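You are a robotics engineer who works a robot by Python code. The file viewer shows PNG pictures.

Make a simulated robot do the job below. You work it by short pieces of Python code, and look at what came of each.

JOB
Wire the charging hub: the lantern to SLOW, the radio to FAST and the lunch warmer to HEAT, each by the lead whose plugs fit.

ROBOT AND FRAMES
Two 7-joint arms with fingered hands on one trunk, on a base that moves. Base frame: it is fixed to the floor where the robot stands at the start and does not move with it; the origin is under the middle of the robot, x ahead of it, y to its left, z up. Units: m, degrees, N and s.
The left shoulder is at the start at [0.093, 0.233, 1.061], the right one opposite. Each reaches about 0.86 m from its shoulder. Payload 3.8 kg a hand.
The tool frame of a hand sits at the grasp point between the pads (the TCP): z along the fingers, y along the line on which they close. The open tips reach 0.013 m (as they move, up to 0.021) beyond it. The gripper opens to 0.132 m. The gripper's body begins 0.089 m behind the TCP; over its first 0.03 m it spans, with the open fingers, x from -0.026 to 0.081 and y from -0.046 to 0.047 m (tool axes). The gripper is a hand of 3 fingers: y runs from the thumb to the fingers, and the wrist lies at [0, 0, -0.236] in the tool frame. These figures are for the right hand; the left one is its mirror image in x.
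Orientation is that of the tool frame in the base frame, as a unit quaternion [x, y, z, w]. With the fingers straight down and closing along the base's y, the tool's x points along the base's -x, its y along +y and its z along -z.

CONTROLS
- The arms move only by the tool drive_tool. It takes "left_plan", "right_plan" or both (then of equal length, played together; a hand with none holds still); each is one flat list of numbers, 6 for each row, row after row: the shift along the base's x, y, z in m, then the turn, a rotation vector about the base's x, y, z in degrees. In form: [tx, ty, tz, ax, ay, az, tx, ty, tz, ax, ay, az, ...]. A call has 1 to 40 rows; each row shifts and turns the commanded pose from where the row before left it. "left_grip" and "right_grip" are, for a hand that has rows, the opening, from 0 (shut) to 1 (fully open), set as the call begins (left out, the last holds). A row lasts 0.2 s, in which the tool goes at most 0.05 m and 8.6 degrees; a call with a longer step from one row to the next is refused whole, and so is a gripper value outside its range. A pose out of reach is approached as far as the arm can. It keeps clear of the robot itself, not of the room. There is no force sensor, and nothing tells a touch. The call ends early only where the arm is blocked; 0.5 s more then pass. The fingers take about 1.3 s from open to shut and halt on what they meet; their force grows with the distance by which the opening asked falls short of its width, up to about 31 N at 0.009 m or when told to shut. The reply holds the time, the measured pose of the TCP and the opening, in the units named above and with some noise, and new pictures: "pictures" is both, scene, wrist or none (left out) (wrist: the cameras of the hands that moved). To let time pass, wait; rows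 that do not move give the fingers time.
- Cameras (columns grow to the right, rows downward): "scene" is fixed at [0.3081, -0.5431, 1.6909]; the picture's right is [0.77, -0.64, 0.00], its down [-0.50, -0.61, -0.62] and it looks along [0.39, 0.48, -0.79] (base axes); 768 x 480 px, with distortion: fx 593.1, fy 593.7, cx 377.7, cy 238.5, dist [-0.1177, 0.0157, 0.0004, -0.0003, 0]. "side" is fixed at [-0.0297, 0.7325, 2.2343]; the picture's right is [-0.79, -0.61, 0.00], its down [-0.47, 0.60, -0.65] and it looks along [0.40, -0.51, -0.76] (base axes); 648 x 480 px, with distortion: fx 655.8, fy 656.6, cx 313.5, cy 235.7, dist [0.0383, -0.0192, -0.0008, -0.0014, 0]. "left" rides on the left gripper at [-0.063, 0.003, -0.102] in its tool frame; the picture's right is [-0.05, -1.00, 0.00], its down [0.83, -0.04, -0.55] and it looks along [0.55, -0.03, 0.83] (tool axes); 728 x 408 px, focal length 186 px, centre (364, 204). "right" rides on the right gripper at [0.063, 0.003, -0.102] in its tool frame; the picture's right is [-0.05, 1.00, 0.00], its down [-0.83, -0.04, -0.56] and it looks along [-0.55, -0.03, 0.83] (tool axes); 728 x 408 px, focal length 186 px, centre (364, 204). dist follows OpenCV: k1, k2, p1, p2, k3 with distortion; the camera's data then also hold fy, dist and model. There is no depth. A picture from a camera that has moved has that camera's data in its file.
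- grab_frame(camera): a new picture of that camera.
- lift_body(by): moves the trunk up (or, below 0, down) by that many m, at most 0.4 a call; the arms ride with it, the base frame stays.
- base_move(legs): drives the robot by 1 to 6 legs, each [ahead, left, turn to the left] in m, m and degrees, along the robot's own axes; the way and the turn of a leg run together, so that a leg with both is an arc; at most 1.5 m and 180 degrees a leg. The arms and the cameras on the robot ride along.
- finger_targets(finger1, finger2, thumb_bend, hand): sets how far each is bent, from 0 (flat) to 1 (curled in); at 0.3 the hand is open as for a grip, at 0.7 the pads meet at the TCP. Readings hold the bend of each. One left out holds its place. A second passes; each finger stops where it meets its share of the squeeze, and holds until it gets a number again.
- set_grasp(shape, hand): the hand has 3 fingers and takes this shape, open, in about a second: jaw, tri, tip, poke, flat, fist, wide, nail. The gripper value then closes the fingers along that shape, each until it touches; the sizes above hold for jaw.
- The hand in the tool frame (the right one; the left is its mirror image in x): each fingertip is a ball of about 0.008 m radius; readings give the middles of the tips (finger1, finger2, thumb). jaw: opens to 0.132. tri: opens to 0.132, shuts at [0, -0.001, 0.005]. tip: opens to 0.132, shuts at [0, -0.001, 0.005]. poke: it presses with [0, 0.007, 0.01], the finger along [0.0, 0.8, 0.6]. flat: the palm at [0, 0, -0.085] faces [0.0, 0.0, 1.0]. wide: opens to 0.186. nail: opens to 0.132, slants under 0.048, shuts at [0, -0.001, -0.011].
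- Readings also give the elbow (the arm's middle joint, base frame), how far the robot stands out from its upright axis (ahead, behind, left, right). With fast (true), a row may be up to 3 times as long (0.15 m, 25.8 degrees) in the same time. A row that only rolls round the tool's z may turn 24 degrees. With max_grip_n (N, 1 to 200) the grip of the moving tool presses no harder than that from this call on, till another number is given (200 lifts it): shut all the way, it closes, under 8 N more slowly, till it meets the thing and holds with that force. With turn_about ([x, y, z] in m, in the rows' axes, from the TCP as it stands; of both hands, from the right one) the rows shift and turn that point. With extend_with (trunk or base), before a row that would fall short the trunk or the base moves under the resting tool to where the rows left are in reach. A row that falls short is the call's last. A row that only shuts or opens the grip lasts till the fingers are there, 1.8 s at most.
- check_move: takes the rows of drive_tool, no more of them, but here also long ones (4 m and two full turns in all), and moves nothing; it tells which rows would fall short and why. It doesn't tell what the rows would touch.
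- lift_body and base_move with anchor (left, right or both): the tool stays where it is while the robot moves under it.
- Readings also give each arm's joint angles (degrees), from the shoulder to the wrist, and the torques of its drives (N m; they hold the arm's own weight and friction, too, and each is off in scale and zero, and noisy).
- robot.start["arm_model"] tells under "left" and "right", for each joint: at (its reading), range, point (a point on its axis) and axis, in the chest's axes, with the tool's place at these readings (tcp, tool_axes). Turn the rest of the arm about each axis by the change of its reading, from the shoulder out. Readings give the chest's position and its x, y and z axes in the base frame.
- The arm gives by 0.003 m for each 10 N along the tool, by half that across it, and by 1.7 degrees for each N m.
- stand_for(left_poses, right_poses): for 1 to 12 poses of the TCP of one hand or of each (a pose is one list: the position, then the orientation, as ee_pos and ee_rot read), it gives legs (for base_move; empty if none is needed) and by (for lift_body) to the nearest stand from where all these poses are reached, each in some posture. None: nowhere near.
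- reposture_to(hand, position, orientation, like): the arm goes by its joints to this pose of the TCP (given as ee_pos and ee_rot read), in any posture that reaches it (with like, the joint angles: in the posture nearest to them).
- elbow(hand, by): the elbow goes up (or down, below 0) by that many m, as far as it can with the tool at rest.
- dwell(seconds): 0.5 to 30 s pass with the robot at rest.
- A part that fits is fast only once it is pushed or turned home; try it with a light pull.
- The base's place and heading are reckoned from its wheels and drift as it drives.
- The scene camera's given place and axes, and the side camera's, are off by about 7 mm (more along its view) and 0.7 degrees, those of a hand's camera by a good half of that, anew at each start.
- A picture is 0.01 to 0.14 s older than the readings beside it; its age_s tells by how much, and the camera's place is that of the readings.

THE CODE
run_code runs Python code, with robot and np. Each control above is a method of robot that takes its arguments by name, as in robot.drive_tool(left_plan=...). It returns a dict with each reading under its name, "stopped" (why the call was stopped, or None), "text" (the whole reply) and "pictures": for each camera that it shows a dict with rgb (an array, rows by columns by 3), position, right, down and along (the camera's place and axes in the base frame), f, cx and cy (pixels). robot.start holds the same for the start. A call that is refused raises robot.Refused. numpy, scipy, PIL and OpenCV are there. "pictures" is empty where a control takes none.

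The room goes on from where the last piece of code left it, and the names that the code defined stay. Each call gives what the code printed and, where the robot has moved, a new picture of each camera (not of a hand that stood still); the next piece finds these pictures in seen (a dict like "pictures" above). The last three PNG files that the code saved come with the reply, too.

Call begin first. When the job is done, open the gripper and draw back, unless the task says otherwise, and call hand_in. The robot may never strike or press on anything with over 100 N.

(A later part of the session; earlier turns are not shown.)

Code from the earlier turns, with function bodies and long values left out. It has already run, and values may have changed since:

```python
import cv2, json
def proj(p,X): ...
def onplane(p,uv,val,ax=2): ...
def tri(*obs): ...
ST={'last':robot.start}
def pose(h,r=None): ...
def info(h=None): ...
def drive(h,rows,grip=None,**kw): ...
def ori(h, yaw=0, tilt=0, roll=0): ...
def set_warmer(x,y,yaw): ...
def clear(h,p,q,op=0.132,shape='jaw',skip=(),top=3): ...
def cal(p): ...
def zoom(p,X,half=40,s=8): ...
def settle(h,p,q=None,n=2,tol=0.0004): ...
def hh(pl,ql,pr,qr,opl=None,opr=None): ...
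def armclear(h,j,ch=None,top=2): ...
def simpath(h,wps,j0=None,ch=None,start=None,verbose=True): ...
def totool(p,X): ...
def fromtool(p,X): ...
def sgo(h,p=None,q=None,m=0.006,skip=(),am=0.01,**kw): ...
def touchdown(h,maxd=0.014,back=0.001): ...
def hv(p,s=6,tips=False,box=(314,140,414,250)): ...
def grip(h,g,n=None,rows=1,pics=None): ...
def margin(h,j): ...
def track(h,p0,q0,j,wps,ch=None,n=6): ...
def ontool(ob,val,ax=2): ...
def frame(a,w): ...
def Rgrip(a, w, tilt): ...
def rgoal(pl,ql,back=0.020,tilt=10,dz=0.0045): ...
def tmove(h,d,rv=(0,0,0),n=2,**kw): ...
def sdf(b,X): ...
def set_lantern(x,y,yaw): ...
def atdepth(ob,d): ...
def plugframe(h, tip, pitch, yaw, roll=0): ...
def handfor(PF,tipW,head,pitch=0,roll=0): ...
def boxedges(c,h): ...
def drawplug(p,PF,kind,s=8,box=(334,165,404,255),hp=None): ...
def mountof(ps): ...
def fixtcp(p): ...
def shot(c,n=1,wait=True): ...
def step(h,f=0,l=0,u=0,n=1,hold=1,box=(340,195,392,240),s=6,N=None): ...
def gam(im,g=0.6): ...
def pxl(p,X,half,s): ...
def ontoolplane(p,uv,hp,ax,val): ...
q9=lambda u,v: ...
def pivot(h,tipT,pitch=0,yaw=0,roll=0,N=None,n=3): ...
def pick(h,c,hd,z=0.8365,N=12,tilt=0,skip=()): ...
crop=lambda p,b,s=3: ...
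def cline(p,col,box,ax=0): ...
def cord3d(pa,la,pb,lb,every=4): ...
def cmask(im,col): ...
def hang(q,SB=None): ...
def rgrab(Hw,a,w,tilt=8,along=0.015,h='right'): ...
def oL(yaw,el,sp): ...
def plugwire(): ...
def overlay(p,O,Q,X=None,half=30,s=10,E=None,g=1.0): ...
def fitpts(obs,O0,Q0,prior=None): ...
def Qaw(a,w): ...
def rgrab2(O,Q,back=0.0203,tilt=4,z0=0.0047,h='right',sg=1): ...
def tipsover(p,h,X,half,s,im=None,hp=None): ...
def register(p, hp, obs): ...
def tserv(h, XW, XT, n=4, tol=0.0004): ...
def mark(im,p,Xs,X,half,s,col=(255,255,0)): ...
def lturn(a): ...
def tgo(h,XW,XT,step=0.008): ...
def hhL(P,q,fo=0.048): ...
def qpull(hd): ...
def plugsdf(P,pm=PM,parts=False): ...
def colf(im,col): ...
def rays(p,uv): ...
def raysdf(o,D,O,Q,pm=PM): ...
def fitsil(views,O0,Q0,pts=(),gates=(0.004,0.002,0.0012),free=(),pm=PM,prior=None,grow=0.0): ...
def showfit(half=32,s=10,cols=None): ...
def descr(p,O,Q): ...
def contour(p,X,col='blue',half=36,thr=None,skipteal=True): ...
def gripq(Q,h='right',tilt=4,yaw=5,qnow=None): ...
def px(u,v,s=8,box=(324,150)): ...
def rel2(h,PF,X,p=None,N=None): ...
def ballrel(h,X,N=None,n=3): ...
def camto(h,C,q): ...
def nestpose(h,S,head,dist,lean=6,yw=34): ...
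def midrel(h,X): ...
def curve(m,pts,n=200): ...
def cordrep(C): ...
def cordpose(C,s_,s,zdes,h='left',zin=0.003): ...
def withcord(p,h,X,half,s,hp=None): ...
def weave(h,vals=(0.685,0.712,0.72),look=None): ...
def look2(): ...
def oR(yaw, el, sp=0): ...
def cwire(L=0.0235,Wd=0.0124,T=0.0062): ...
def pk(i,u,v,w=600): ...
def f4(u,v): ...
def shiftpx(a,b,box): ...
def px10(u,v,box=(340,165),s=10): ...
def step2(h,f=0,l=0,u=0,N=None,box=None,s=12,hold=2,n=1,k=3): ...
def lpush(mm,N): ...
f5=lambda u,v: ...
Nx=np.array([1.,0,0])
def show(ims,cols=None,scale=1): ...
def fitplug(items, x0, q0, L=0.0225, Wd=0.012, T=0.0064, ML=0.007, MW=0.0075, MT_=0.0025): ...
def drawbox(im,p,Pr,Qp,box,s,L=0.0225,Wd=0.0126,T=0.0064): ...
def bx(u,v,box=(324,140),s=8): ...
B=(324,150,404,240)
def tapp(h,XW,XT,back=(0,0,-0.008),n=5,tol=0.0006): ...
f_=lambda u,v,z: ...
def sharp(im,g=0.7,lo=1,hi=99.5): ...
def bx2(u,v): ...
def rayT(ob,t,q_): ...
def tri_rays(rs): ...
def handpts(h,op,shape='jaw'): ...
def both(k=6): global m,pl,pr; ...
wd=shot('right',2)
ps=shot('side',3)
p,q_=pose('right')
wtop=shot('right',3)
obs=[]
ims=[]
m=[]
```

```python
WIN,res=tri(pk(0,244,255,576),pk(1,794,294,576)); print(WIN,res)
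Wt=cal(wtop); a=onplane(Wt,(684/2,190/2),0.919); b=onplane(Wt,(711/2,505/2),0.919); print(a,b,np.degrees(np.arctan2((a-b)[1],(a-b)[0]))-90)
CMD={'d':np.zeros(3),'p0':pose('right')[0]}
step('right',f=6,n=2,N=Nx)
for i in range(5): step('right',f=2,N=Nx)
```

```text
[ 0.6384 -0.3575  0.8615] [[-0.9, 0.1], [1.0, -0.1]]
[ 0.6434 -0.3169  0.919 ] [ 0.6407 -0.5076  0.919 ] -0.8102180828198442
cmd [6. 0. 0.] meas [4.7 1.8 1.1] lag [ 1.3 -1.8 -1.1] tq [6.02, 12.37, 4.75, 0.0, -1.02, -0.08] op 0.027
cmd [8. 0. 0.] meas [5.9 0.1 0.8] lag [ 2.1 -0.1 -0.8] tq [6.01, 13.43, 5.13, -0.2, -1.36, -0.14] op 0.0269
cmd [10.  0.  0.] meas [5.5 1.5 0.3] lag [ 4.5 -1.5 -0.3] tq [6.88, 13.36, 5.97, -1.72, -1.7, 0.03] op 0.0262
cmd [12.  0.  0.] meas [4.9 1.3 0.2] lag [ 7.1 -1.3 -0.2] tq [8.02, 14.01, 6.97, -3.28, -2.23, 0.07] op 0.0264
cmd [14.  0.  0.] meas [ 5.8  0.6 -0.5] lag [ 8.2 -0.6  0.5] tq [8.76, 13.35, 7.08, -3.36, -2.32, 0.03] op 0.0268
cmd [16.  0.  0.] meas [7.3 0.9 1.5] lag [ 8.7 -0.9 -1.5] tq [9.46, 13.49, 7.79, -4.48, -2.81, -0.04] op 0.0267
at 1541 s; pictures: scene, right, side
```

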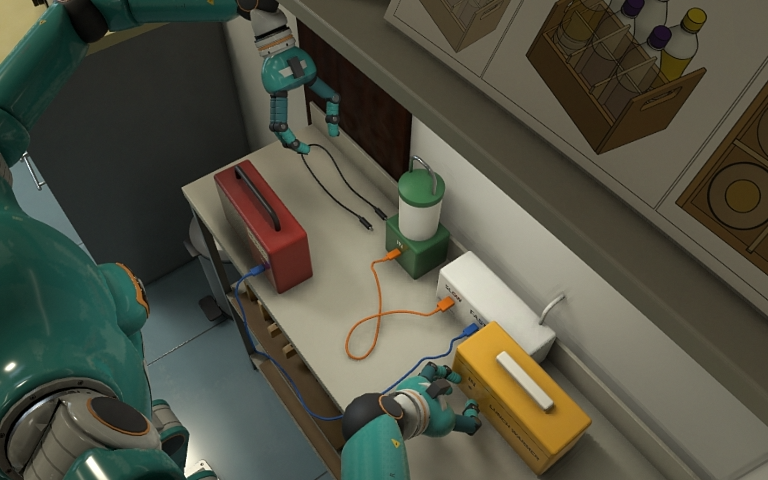

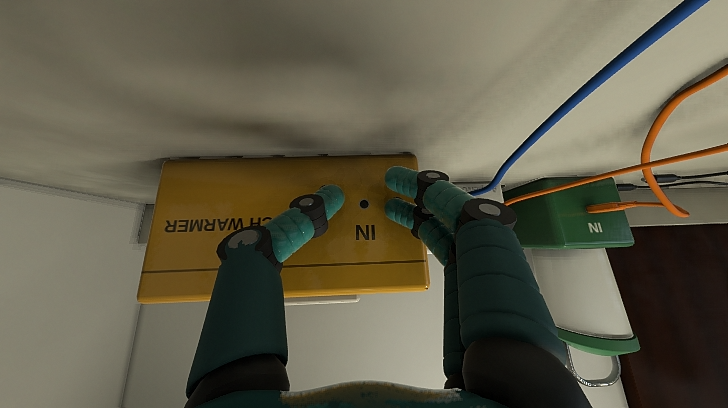

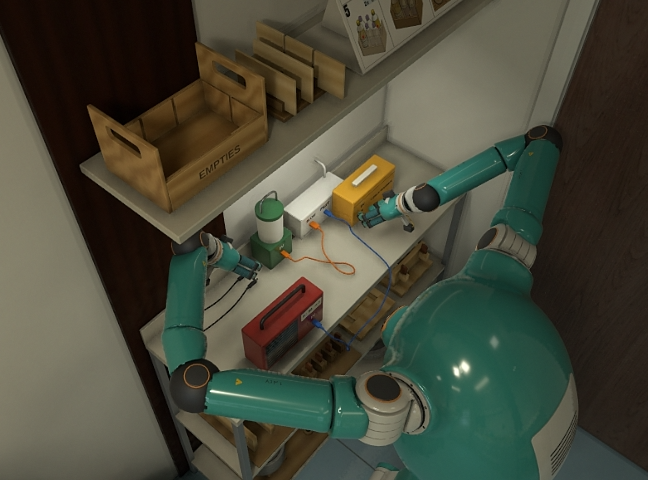

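```python
step('right',f=-24,n=4,N=Nx); set_warmer(0.679,-0.414,-1.9)
obs=[shot('right',3)]
for p_,q_ in [((0.595,-0.357,0.87),ori('right',0,12)),((0.59,-0.335,0.88),ori('right',-25,15))]:
    sgo('right',p_,q_,step=0.02); obs.append(shot('right',3))
ims=[];m=[]
for o in obs:
    im,mm=zoom(o,(0.64,-0.357,0.861),24,12); ims.append(im); m.append(mm)
show(ims); mW=m; WOBS=obs
sgo('right',(0.59,-0.28,0.97),ori('right',0,5))
sgo('left',(0.70,0.10,0.97),ori('left',-90,15)); lA=shot('left',3)
sgo('left',(0.715,0.05,0.88),ori('left',-90,10),m=0.003); lB=shot('left',3)
show([sharp(zoom(lA,(0.755,0.02,0.824),50,9)[0]),sharp(zoom(lB,(0.755,0.02,0.824),75,6)[0])])
```

```text
cmd [-8.  0.  0.] meas [-7.9 -0.7  1.4] lag [-0.1  0.7 -1.4] tq [4.5, 12.93, 3.98, 1.05, -0.55, -0.14] op 0.0266
at 1551 s; pictures: scene, right, left, side, v190.png, v191.png
```

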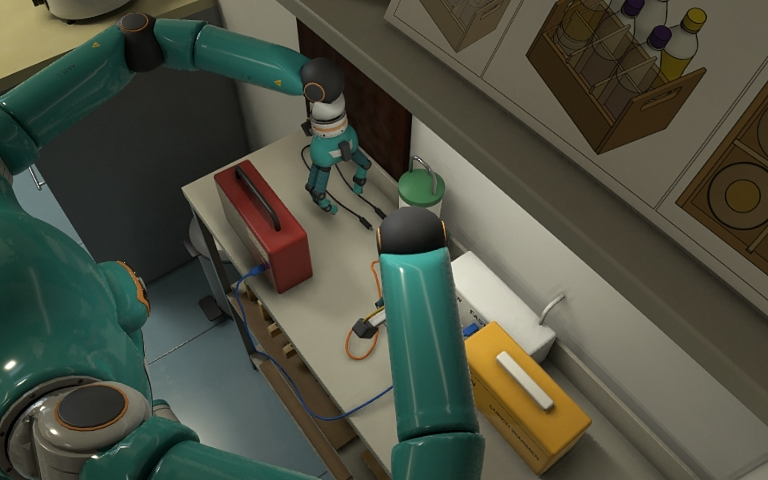

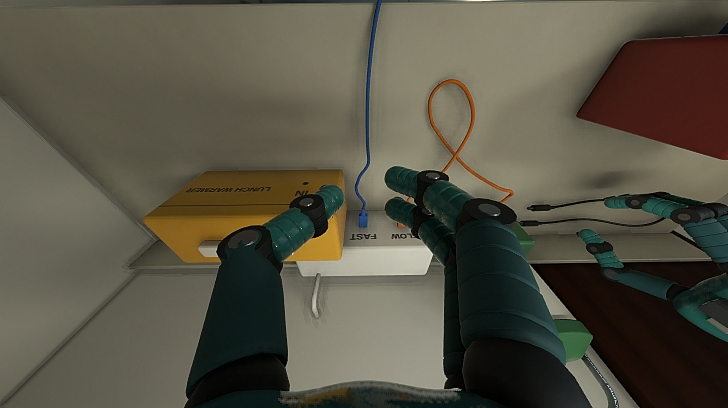

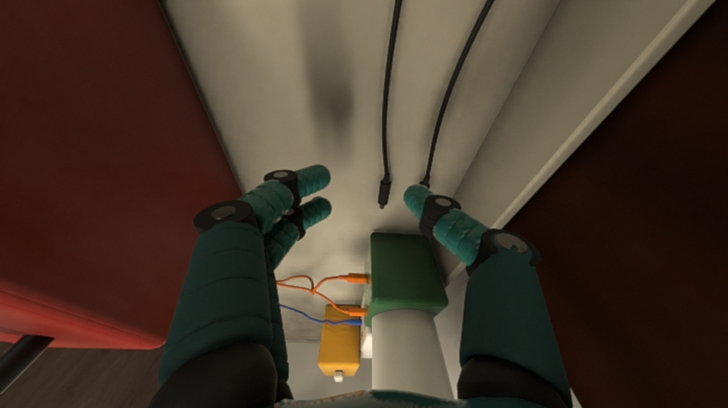

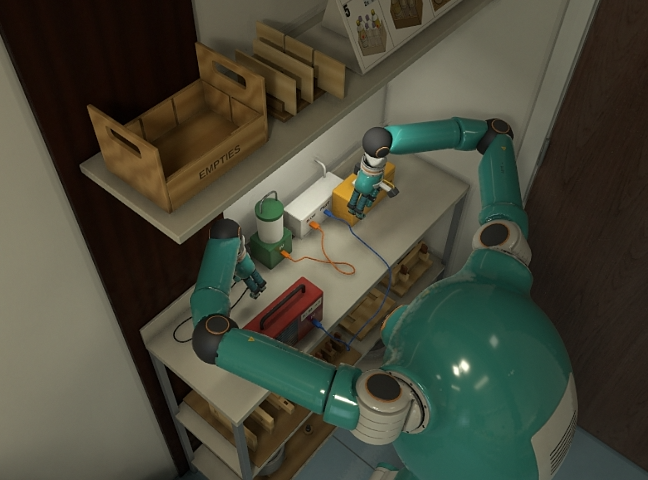

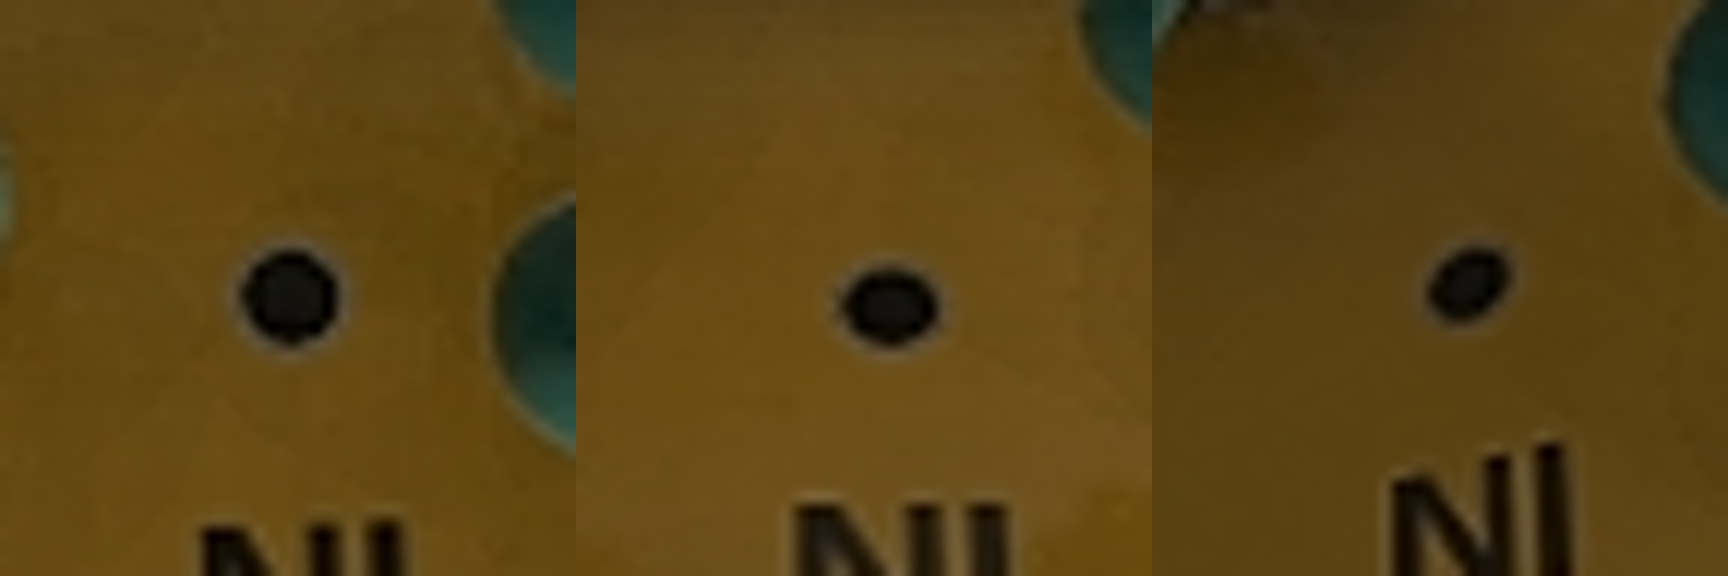

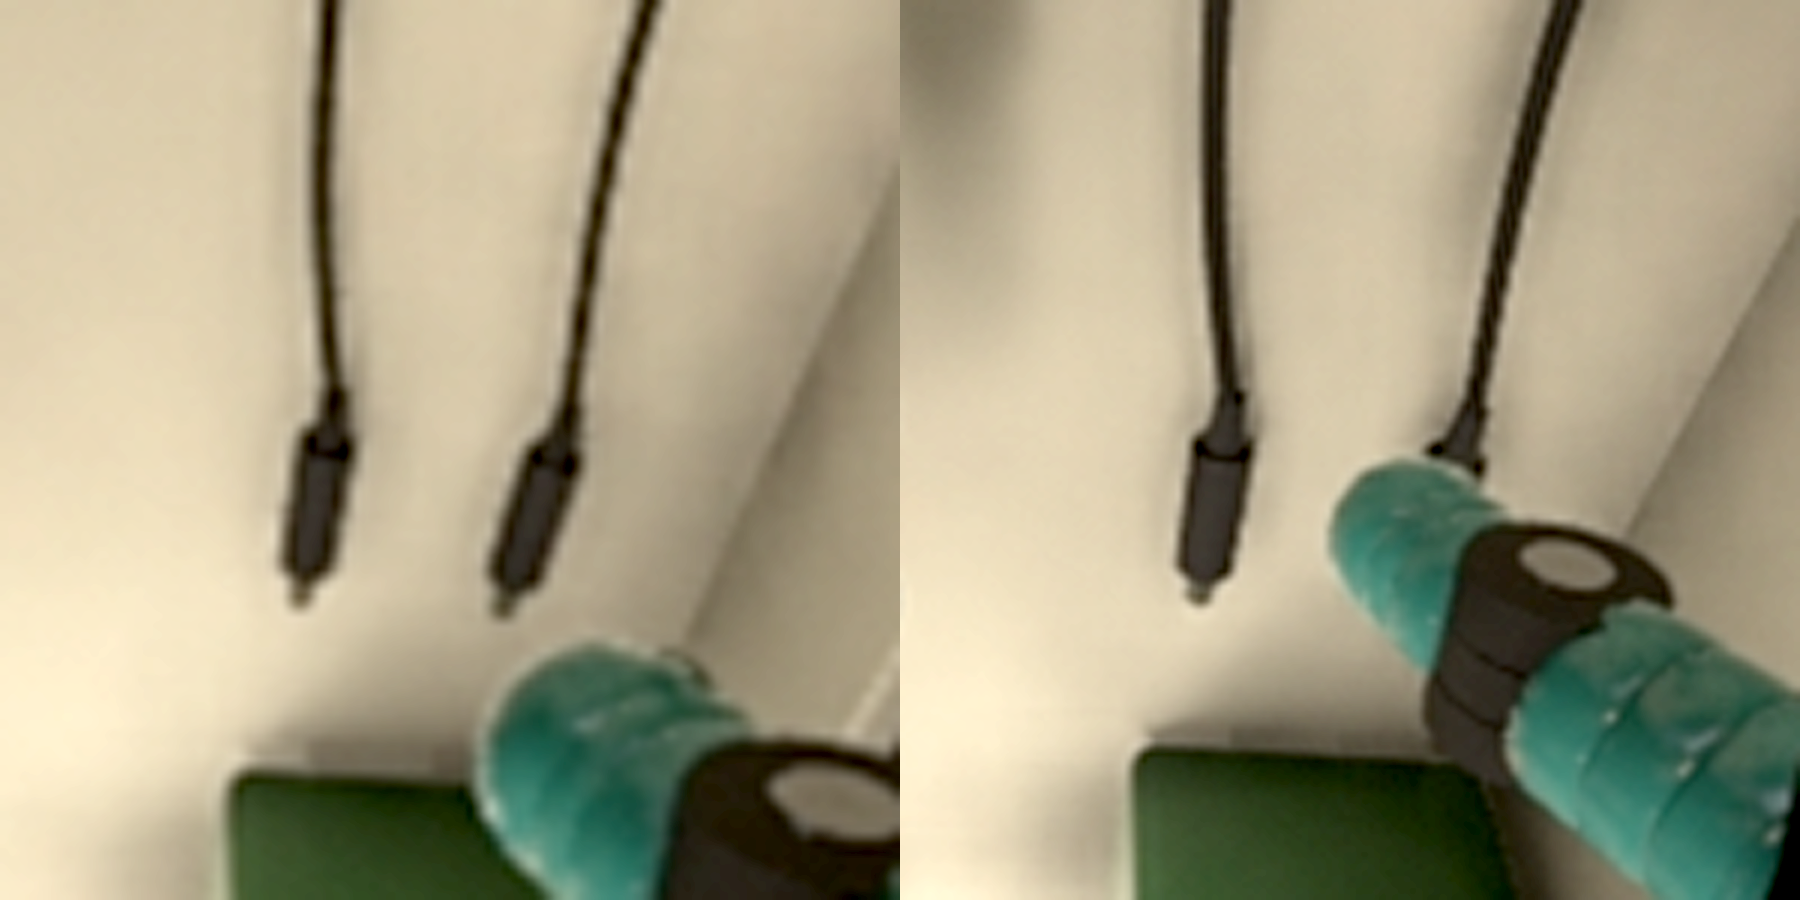

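```python
m=mW; WIN,res=tri(pk(0,291,297,576),pk(1,890,307,576),pk(2,1468,286,576)); print(WIN,res)
p=cal(WOBS[0]); print('hole dia',100/12*((WIN-p['position'])@p['along'])/p['f'])
sgo('left',(0.70,0.12,0.98),ori('left',-90,20),m=0.003); sgo('left',(0.68,0.24,1.05),ori('left',-90,35))
qp=ori('right',-95,0)
wps=[((0.65,-0.12,0.98),ori('right',-45,0)),((0.70,0.03,0.95),qp),((0.735,0.025,0.87),qp),((0.735,0.025,0.8365),qp)]
simpath('right',wps)
for p_,q_ in wps[:3]: sgo('right',p_,q_,step=0.025)
bA=shot('right',3); info('right')
im,m=zoom(bA,(0.755,0.02,0.824),55,10); show(sharp(im,0.6))
```

```text
[ 0.6412 -0.3564  0.8603] [[1.4, -0.5], [-0.8, -0.2], [-0.4, 0.7]]
hole dia 0.006795297460706224
right [ 0.65 -0.12  0.98] j [ 101.   52.  -58.   95.   93. -103.   21.] err 0.000 arm (0.097, 'rwall') hand [(0.0224, 'ltop')] elb [ 0.5  -0.37  1.15]
right [0.7  0.03 0.95] j [109.  25. -64.  63.  86. -99.  67.] err 0.000 arm (0.074, 'wall') hand [(0.0621, 'radio')] elb [ 0.53 -0.21  1.14]
right [0.735 0.025 0.87 ] j [105.  19. -68.  50.  82. -91.  57.] err 0.000 arm (0.038, 'wall') hand [(0.0292, 'wall')] elb [ 0.53 -0.19  1.11]
right [0.735  0.025  0.8365] j [102.  18. -69.  49.  80. -88.  57.] err 0.000 arm (0.035, 'lhandle') hand [(0.005, 'table')] elb [ 0.53 -0.19  1.09]
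goto err right [-0.0008 -0.0033 -0.0024] 0.520329789340338
right pos [0.7343 0.0218 0.868 ] z [ 0.0058  0.0026 -1.    ] y [ 0.9965 -0.0834  0.0055] open 0.0267 bend [0.62, 0.62, 0.62] 
   j [104.0, 19.9, -67.8, 51.4, 81.6, -90.4, 57.6] elb [0.5284, -0.2005, 1.1042] t 1559.5
at 1560 s; pictures: scene, right, left, side, v192.png
```

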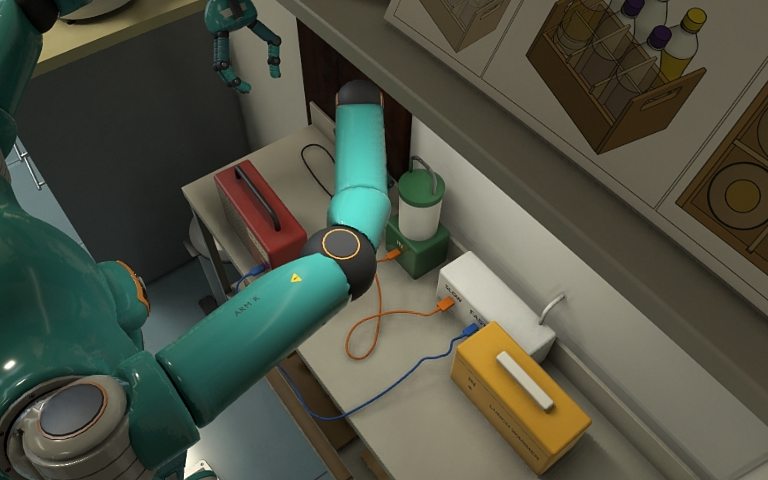

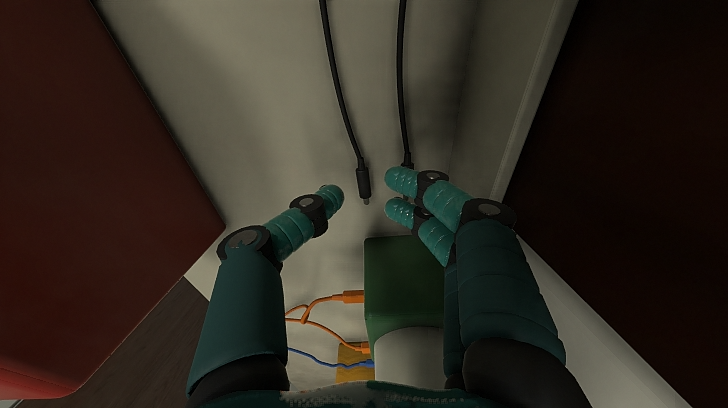

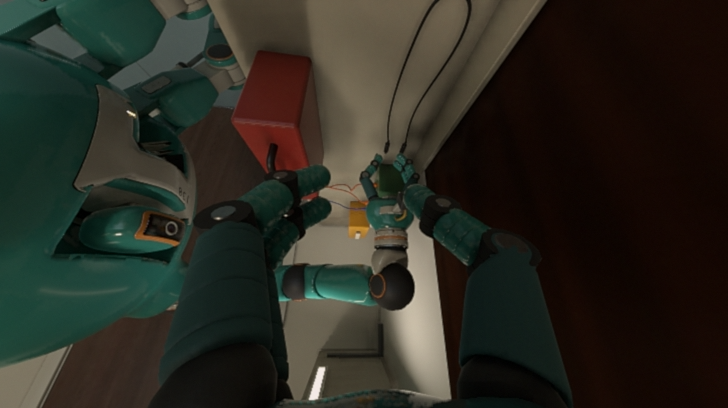

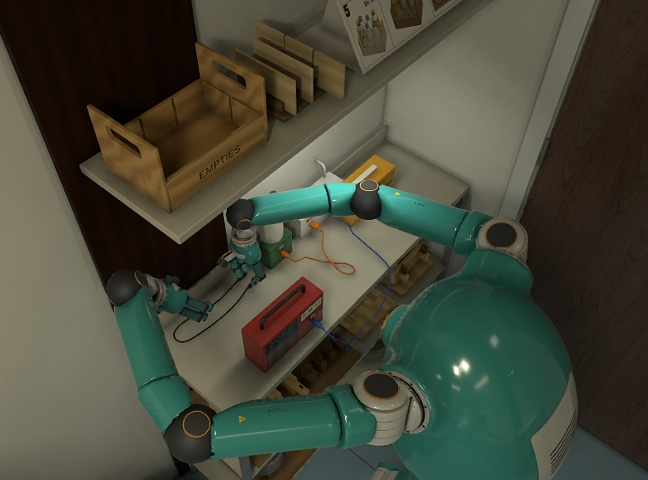

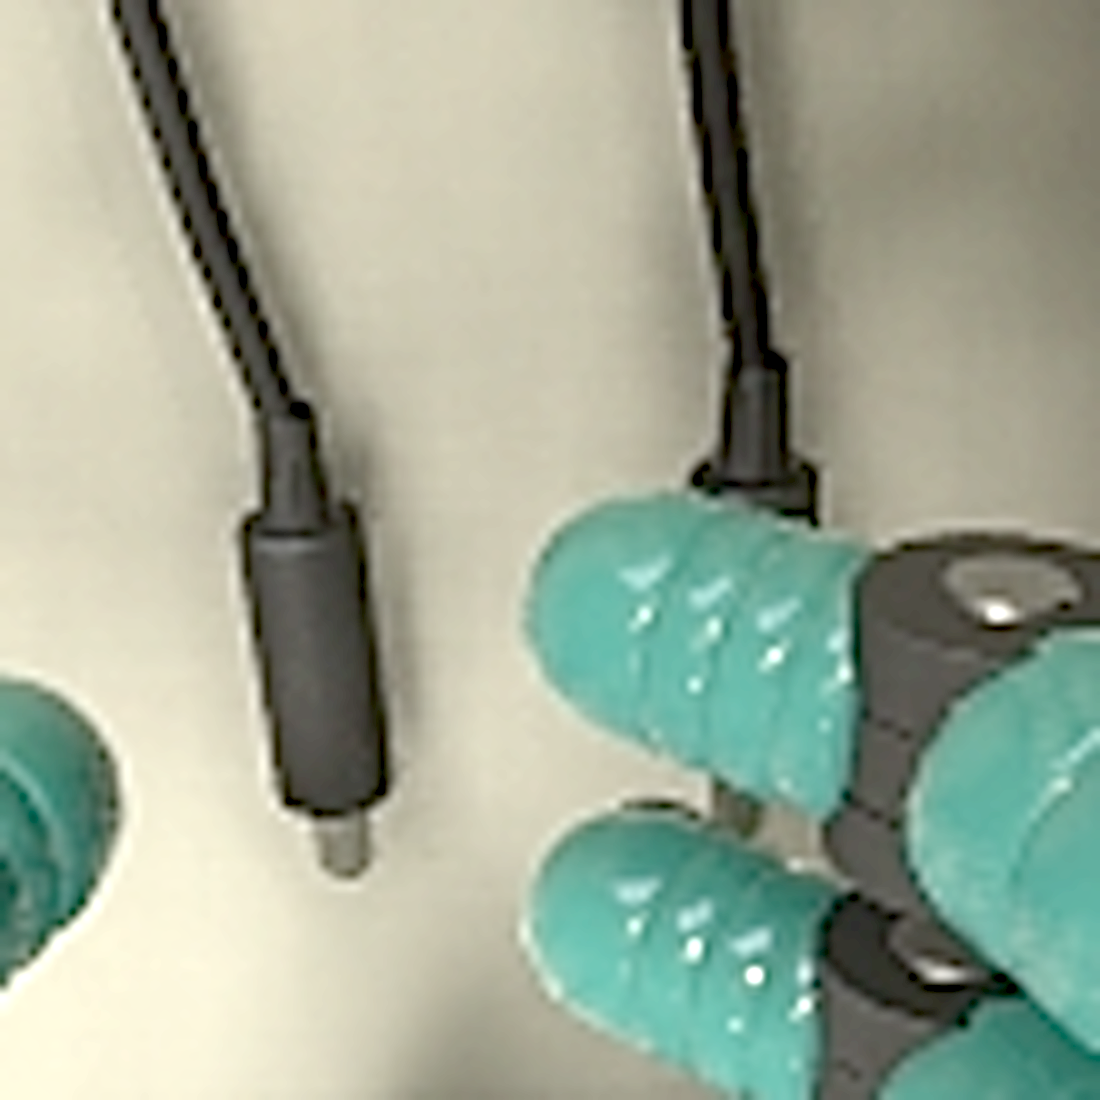

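```python
r_=onplane(*m(301,538),0.8287); f_=onplane(*m(337,815),0.8287); t_=onplane(*m(347,878),0.8263); rl=onplane(*m(290,412),0.8262)
d=f_-r_; hd=np.degrees(np.arctan2(d[1],d[0])); print(r_,f_,t_,np.linalg.norm(d),np.linalg.norm((t_-f_)[:2]),np.linalg.norm((rl-r_)[:2]),hd)
print('dia',np.linalg.norm(onplane(*m(252,650),0.8237)-onplane(*m(372,642),0.8237)),'pin',np.linalg.norm(onplane(*m(317,845),0.8237)-onplane(*m(371,842),0.8237)))
u=d/np.linalg.norm(d); c=f_-u*0.0155; qp=ori('right',hd,0)
grip('right',0.15,12)
sgo('right',(c[0],c[1],0.85),qp,step=0.01)
ql2=ori('left',-92,50); pl2=np.array([c[0]-0.002,0.115,0.853])
print(hh(pl2,ql2,np.array([c[0],c[1],0.835]),qp),clear('left',pl2,ql2,0.046)); simpath('left',[(pl2+[-0.02,0.04,0.06],ql2),(pl2,ql2)])
```

```text
[0.7345 0.0265 0.8287] [0.734  0.0002 0.8287] [ 0.7339 -0.0082  0.8263] 0.026375813521709965 0.008350011634295416 0.009581814892532394 -90.97215657286542
dia 0.010377312280287371 pin 0.004991688670899037
grip 0.0196 [[0.0116, 0.0163, 0.0049], [-0.0119, 0.0171, 0.0048], [-0.0004, -0.019, 0.0039]] [0.64, 0.64, 0.64]
0.05991824029121444 [(0.0141, 'table'), (0.017, 'splash'), (0.0265, 'wall')]
left [0.7123 0.155  0.913 ] j [ 85.  65. -66.  76. -44.  65.  13.] err 0.000 arm (0.06, 'wall') hand [(0.0492, 'radio')] elb [0.45 0.45 1.1 ]
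left [0.7323 0.115  0.853 ] j [ 83.  55. -68.  67. -46.  62.   9.] err 0.000 arm (0.04, 'wall') hand [(0.0141, 'table')] elb [0.47 0.41 1.07]
at 1562 s; pictures: scene, right, side
```

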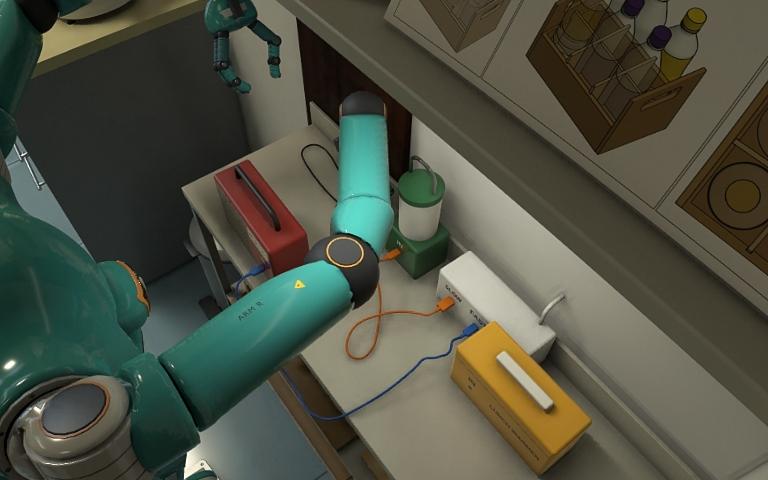

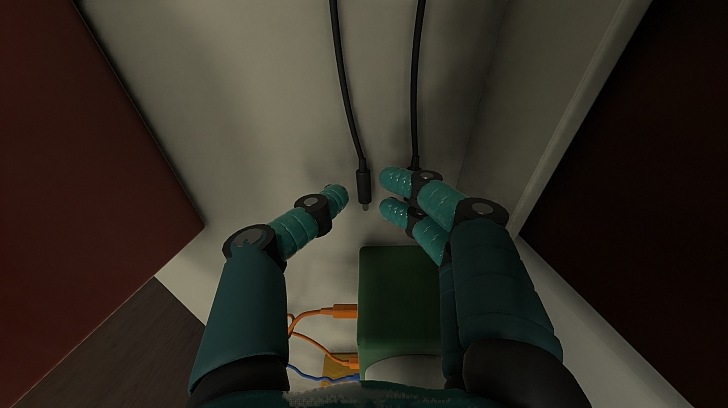

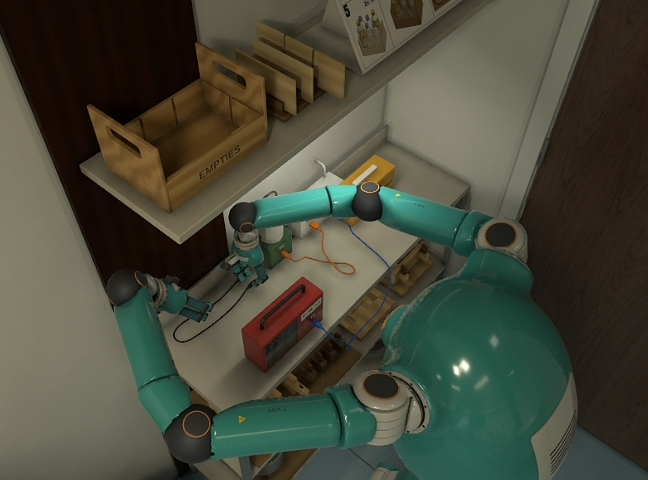

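```python
pl2=np.array([c[0],0.085,0.853]); print(hh(pl2,ql2,np.array([c[0],c[1],0.835]),qp))
sgo('left',pl2+[-0.02,0.06,0.07],ql2); sgo('left',pl2,ql2,step=0.015)
print(settle('right',np.array([c[0],c[1],0.840]),qp))
zt=touchdown('right',maxd=0.014,back=0.0008)
pr=shot('right',3); pl=shot('left',6)
show([sharp(hv(pr,10,box=B),0.6),sharp(zoom(pl,(c[0],c[1],0.83),38,12)[0],0.6)]); print(ST['last']['right_joint torques'])
```

```text
0.03495146015489482
goto err left [ 0.0012 -0.0018 -0.0032] 0.4378723175714078
goto err left [0.0029 0.0025 0.0012] 0.3629165776288186
[0.0018 0.0004 0.0002]
[(np.float64(0.8392), np.float64(0.8404)), (np.float64(0.8382), np.float64(0.8403)), (np.float64(0.8372), np.float64(0.84))]
touch 0.84 now [0.7357 0.0176 0.8426]
[15.31, 5.34, 3.55, 1.32, -0.16, -0.12, 0.14]
at 1571 s; pictures: scene, right, left, side, v193.png
```

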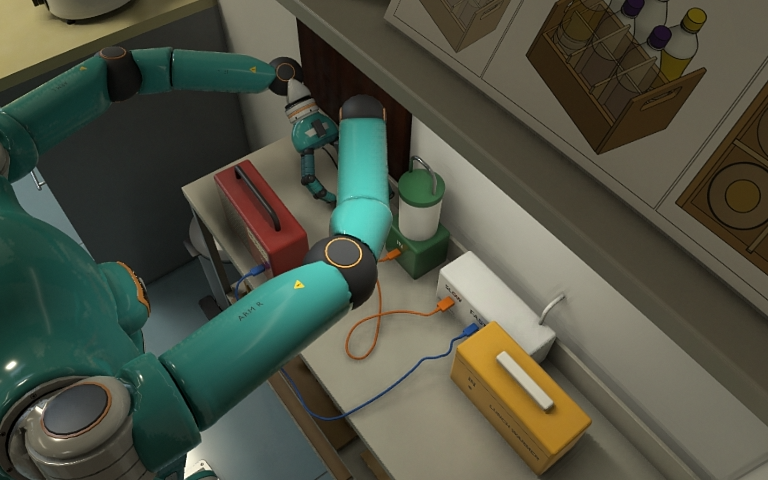

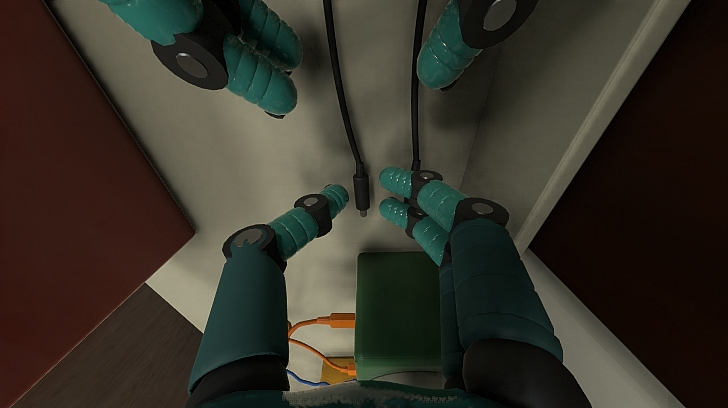

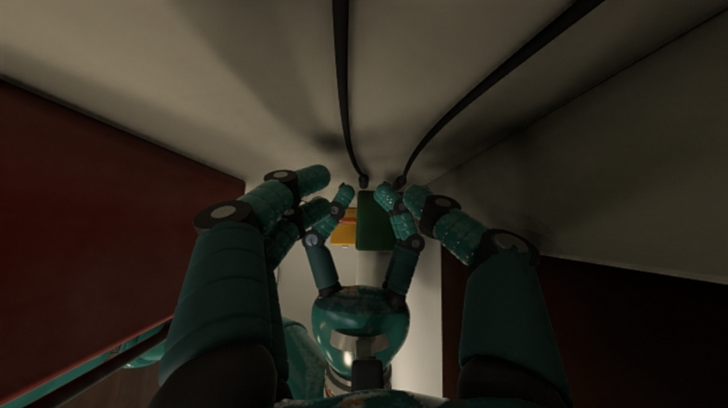

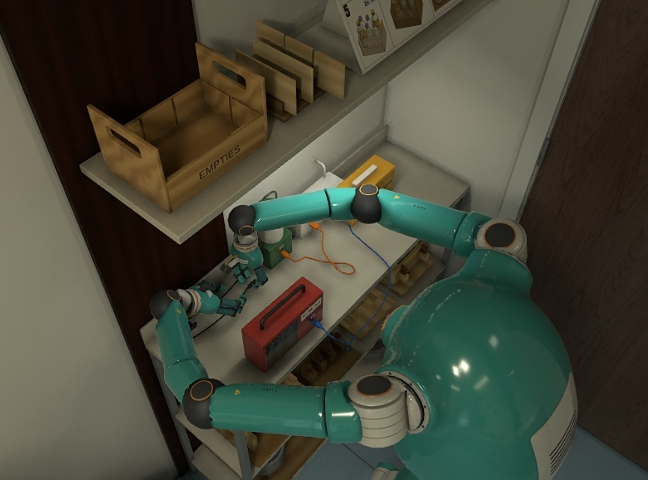

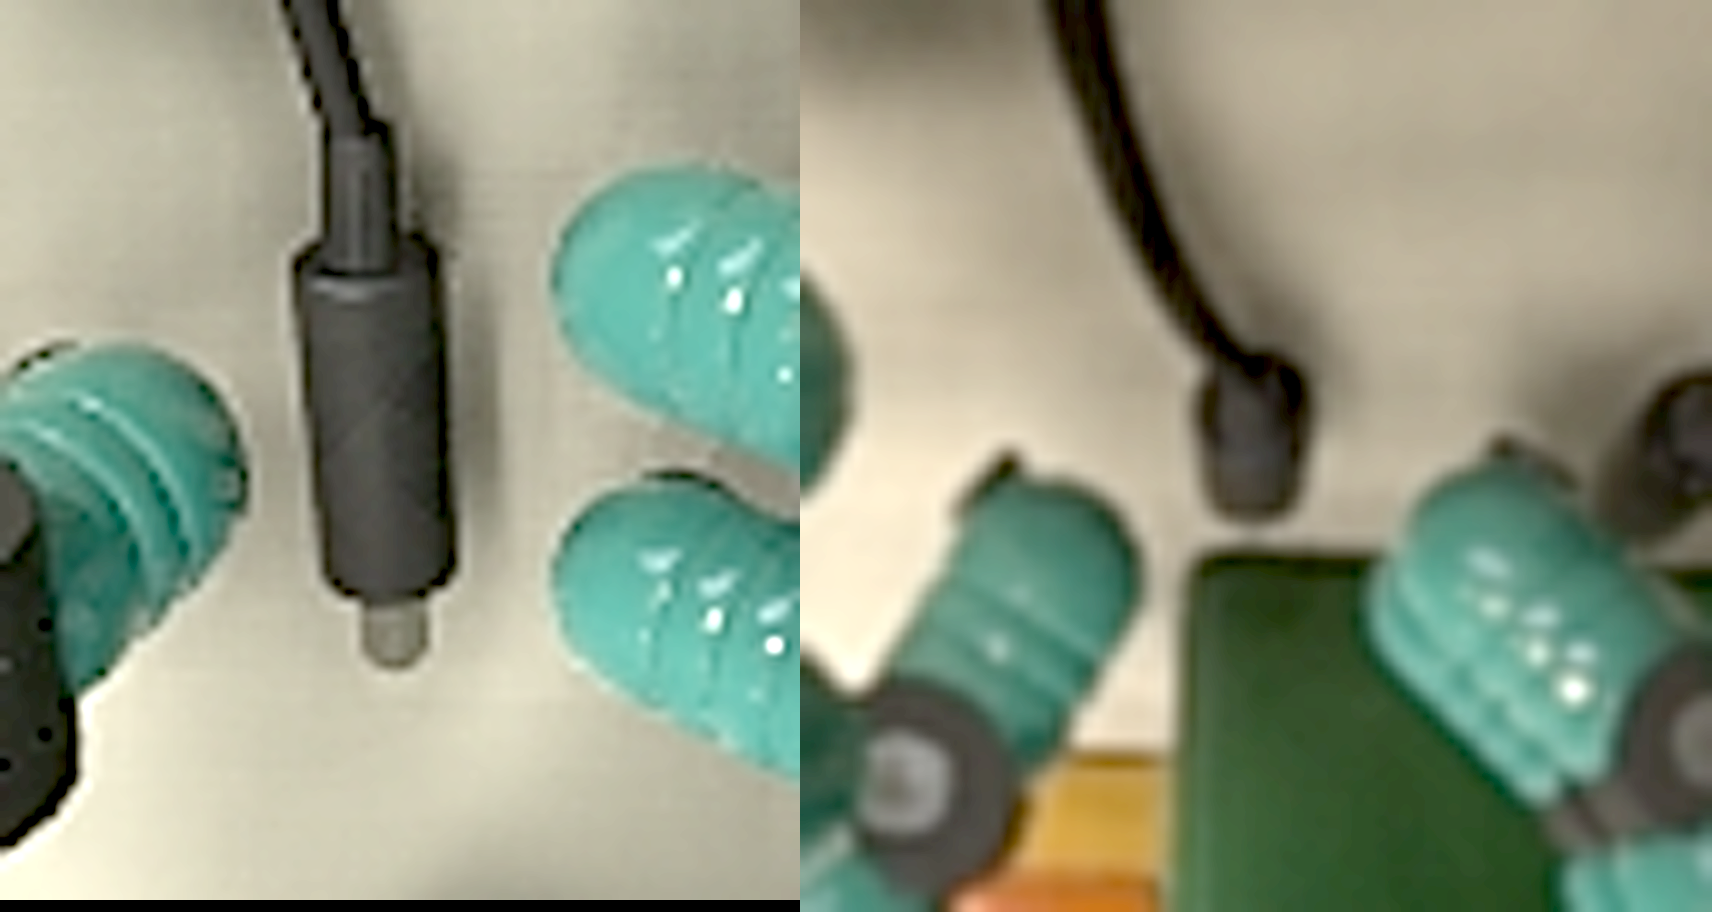

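```python
CMD={'d':np.zeros(3),'p0':pose('right')[0]}
drive('right',[[-0.0005,-0.0003,-0.002,0,0,0]]*3+[[0]*6]*2); print(pose('right')[0],ST['last']['right_joint torques'])
pr=shot('right',3); pl=shot('left',6)
show([sharp(hv(pr,10,box=B),0.6),sharp(zoom(pl,(c[0],c[1],0.83),38,12)[0],0.6)]); print(ST['last']['right_joint torques'])
```

```text
[0.7343 0.0163 0.8351] [15.58, 5.57, 4.16, 1.77, -0.07, -0.09, 0.16]
[15.26, 5.82, 3.52, 1.63, -0.09, -0.05, 0.13]
at 1573 s; pictures: scene, right, side, v194.png
```

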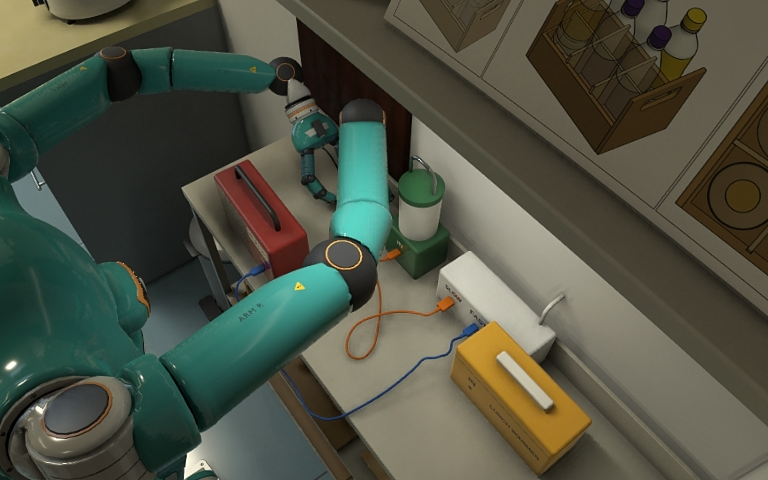

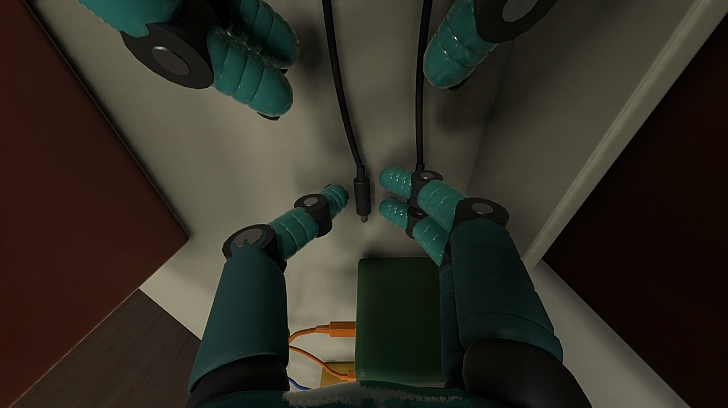

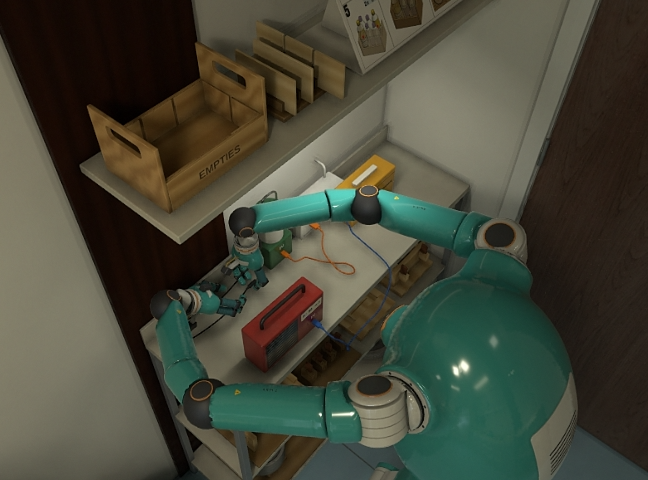

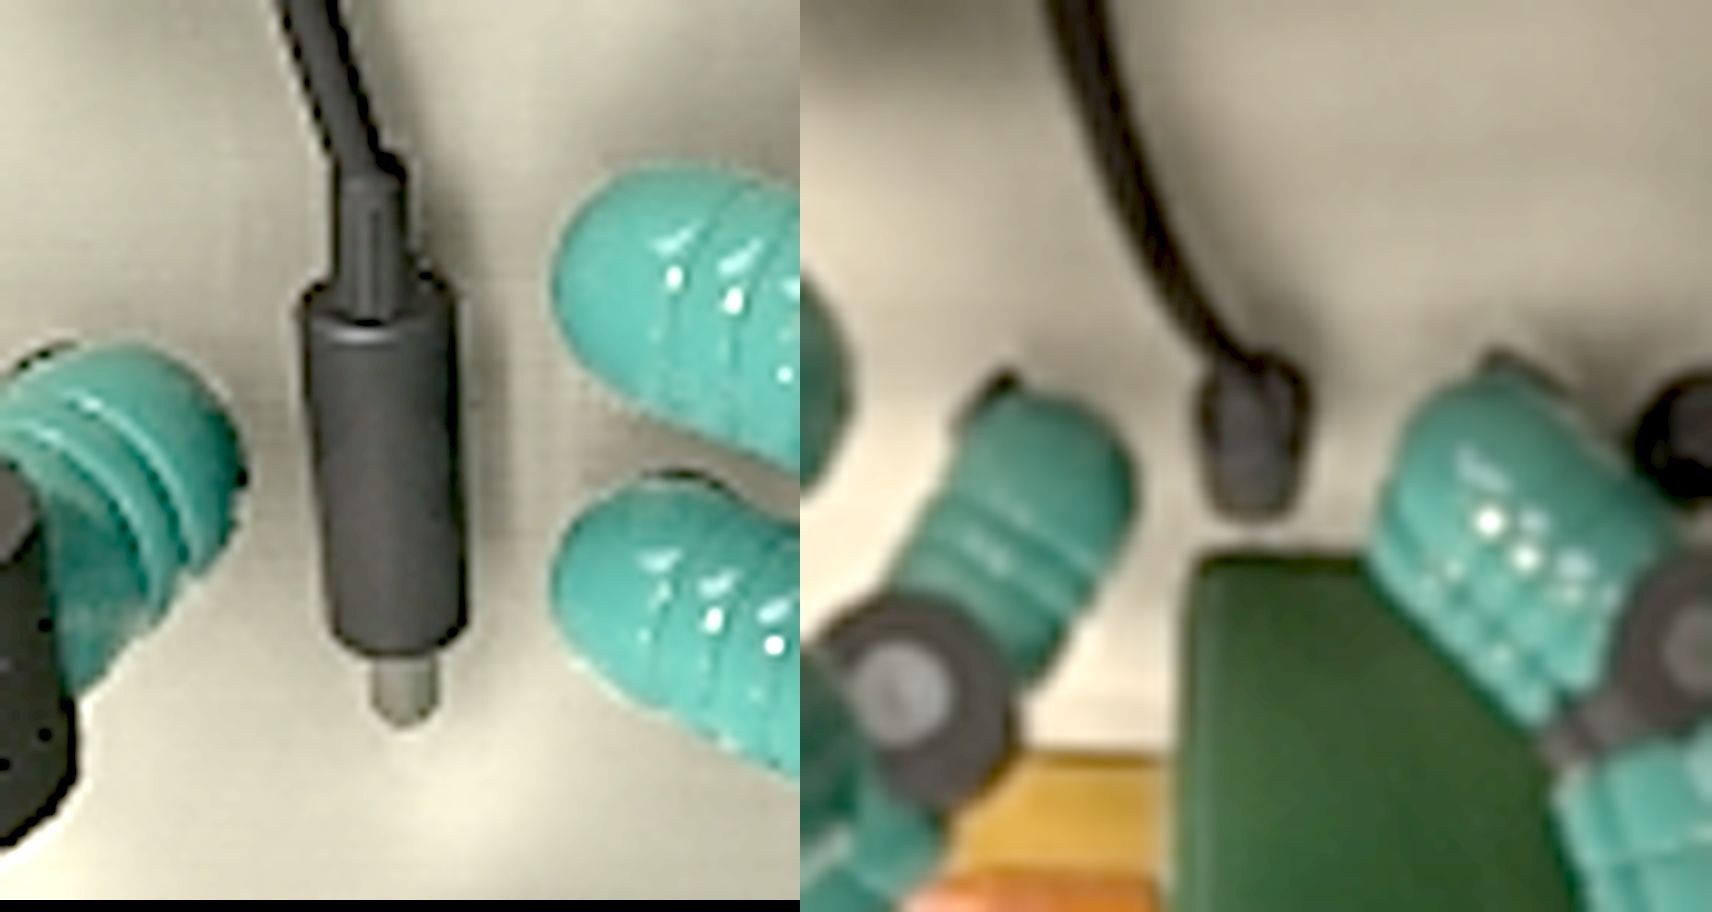

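```python
f2=lambda p,u,v,z: ontool((cal(p),bx(u,v,(324,150),10)),z)
for z0 in (0.007,0.009,0.011):
    print(z0,f2(pr,375,338,z0-0.0052).round(4),f2(pr,397,657,z0-0.0052).round(4),f2(pr,404,727,z0-0.0027).round(4),'dia',np.linalg.norm(f2(pr,308,450,z0)-f2(pr,462,445,z0)).round(4))
print(totool(pr,r_),totool(pr,f_))
print(proj(cal(pr),fromtool(pr,np.array(ST['last']['right_fingertips']))))
```

```text
0.007 [ 0.0116 -0.0016  0.0018] [-0.0128 -0.0015  0.0018] [-0.021  -0.0013  0.0043] dia 0.0102
0.009 [ 0.0106 -0.0017  0.0038] [-0.0143 -0.0015  0.0038] [-0.0227 -0.0014  0.0063] dia 0.0104
0.011 [ 0.0095 -0.0018  0.0058] [-0.0158 -0.0016  0.0058] [-0.0243 -0.0015  0.0083] dia 0.0106
[ 0.0099 -0.001   0.0058] [-0.0165 -0.0009  0.0059]
[[389.9914 179.7866]
 [390.0536 210.53  ]
 [335.6039 199.2956]]
at 1573 s; pictures: none, as the robot has not moved
```

```python
drive('right',[[-0.0004,0.0025,0.0015,0,0,0],[-0.0004,0.0027,0,0,0,0],[0,0,-0.0015,0,0,0],[0]*6,[0]*6]); print(pose('right')[0])
p0=shot('right',3); print(totool(p0,r_))
grip('right',0,6); grip('right',0,12)
pr=shot('right',3); pl=shot('left',6)
show([sharp(hv(p0,8,box=B),0.6),sharp(hv(pr,8,box=B),0.6),sharp(zoom(pl,(c[0],c[1],0.83),30,12)[0],0.6)]); print(ST['last']['right_joint torques'])
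```

```text
[0.7355 0.0207 0.835 ]
[0.0057 0.0006 0.0053]
grip 0.0033 [[0.0122, 0.009, 0.0061], [-0.012, 0.0103, 0.0055], [0.0, -0.011, 0.0031]] [0.7, 0.69, 0.69]
grip 0.0025 [[0.0124, 0.0088, 0.005], [-0.0116, 0.0107, 0.0059], [-0.0008, -0.0105, 0.004]] [0.7, 0.68, 0.69]
[14.53, 4.77, 3.38, 1.07, -0.12, -0.1, 0.09]
at 1578 s; pictures: scene, right, side, v195.png
```

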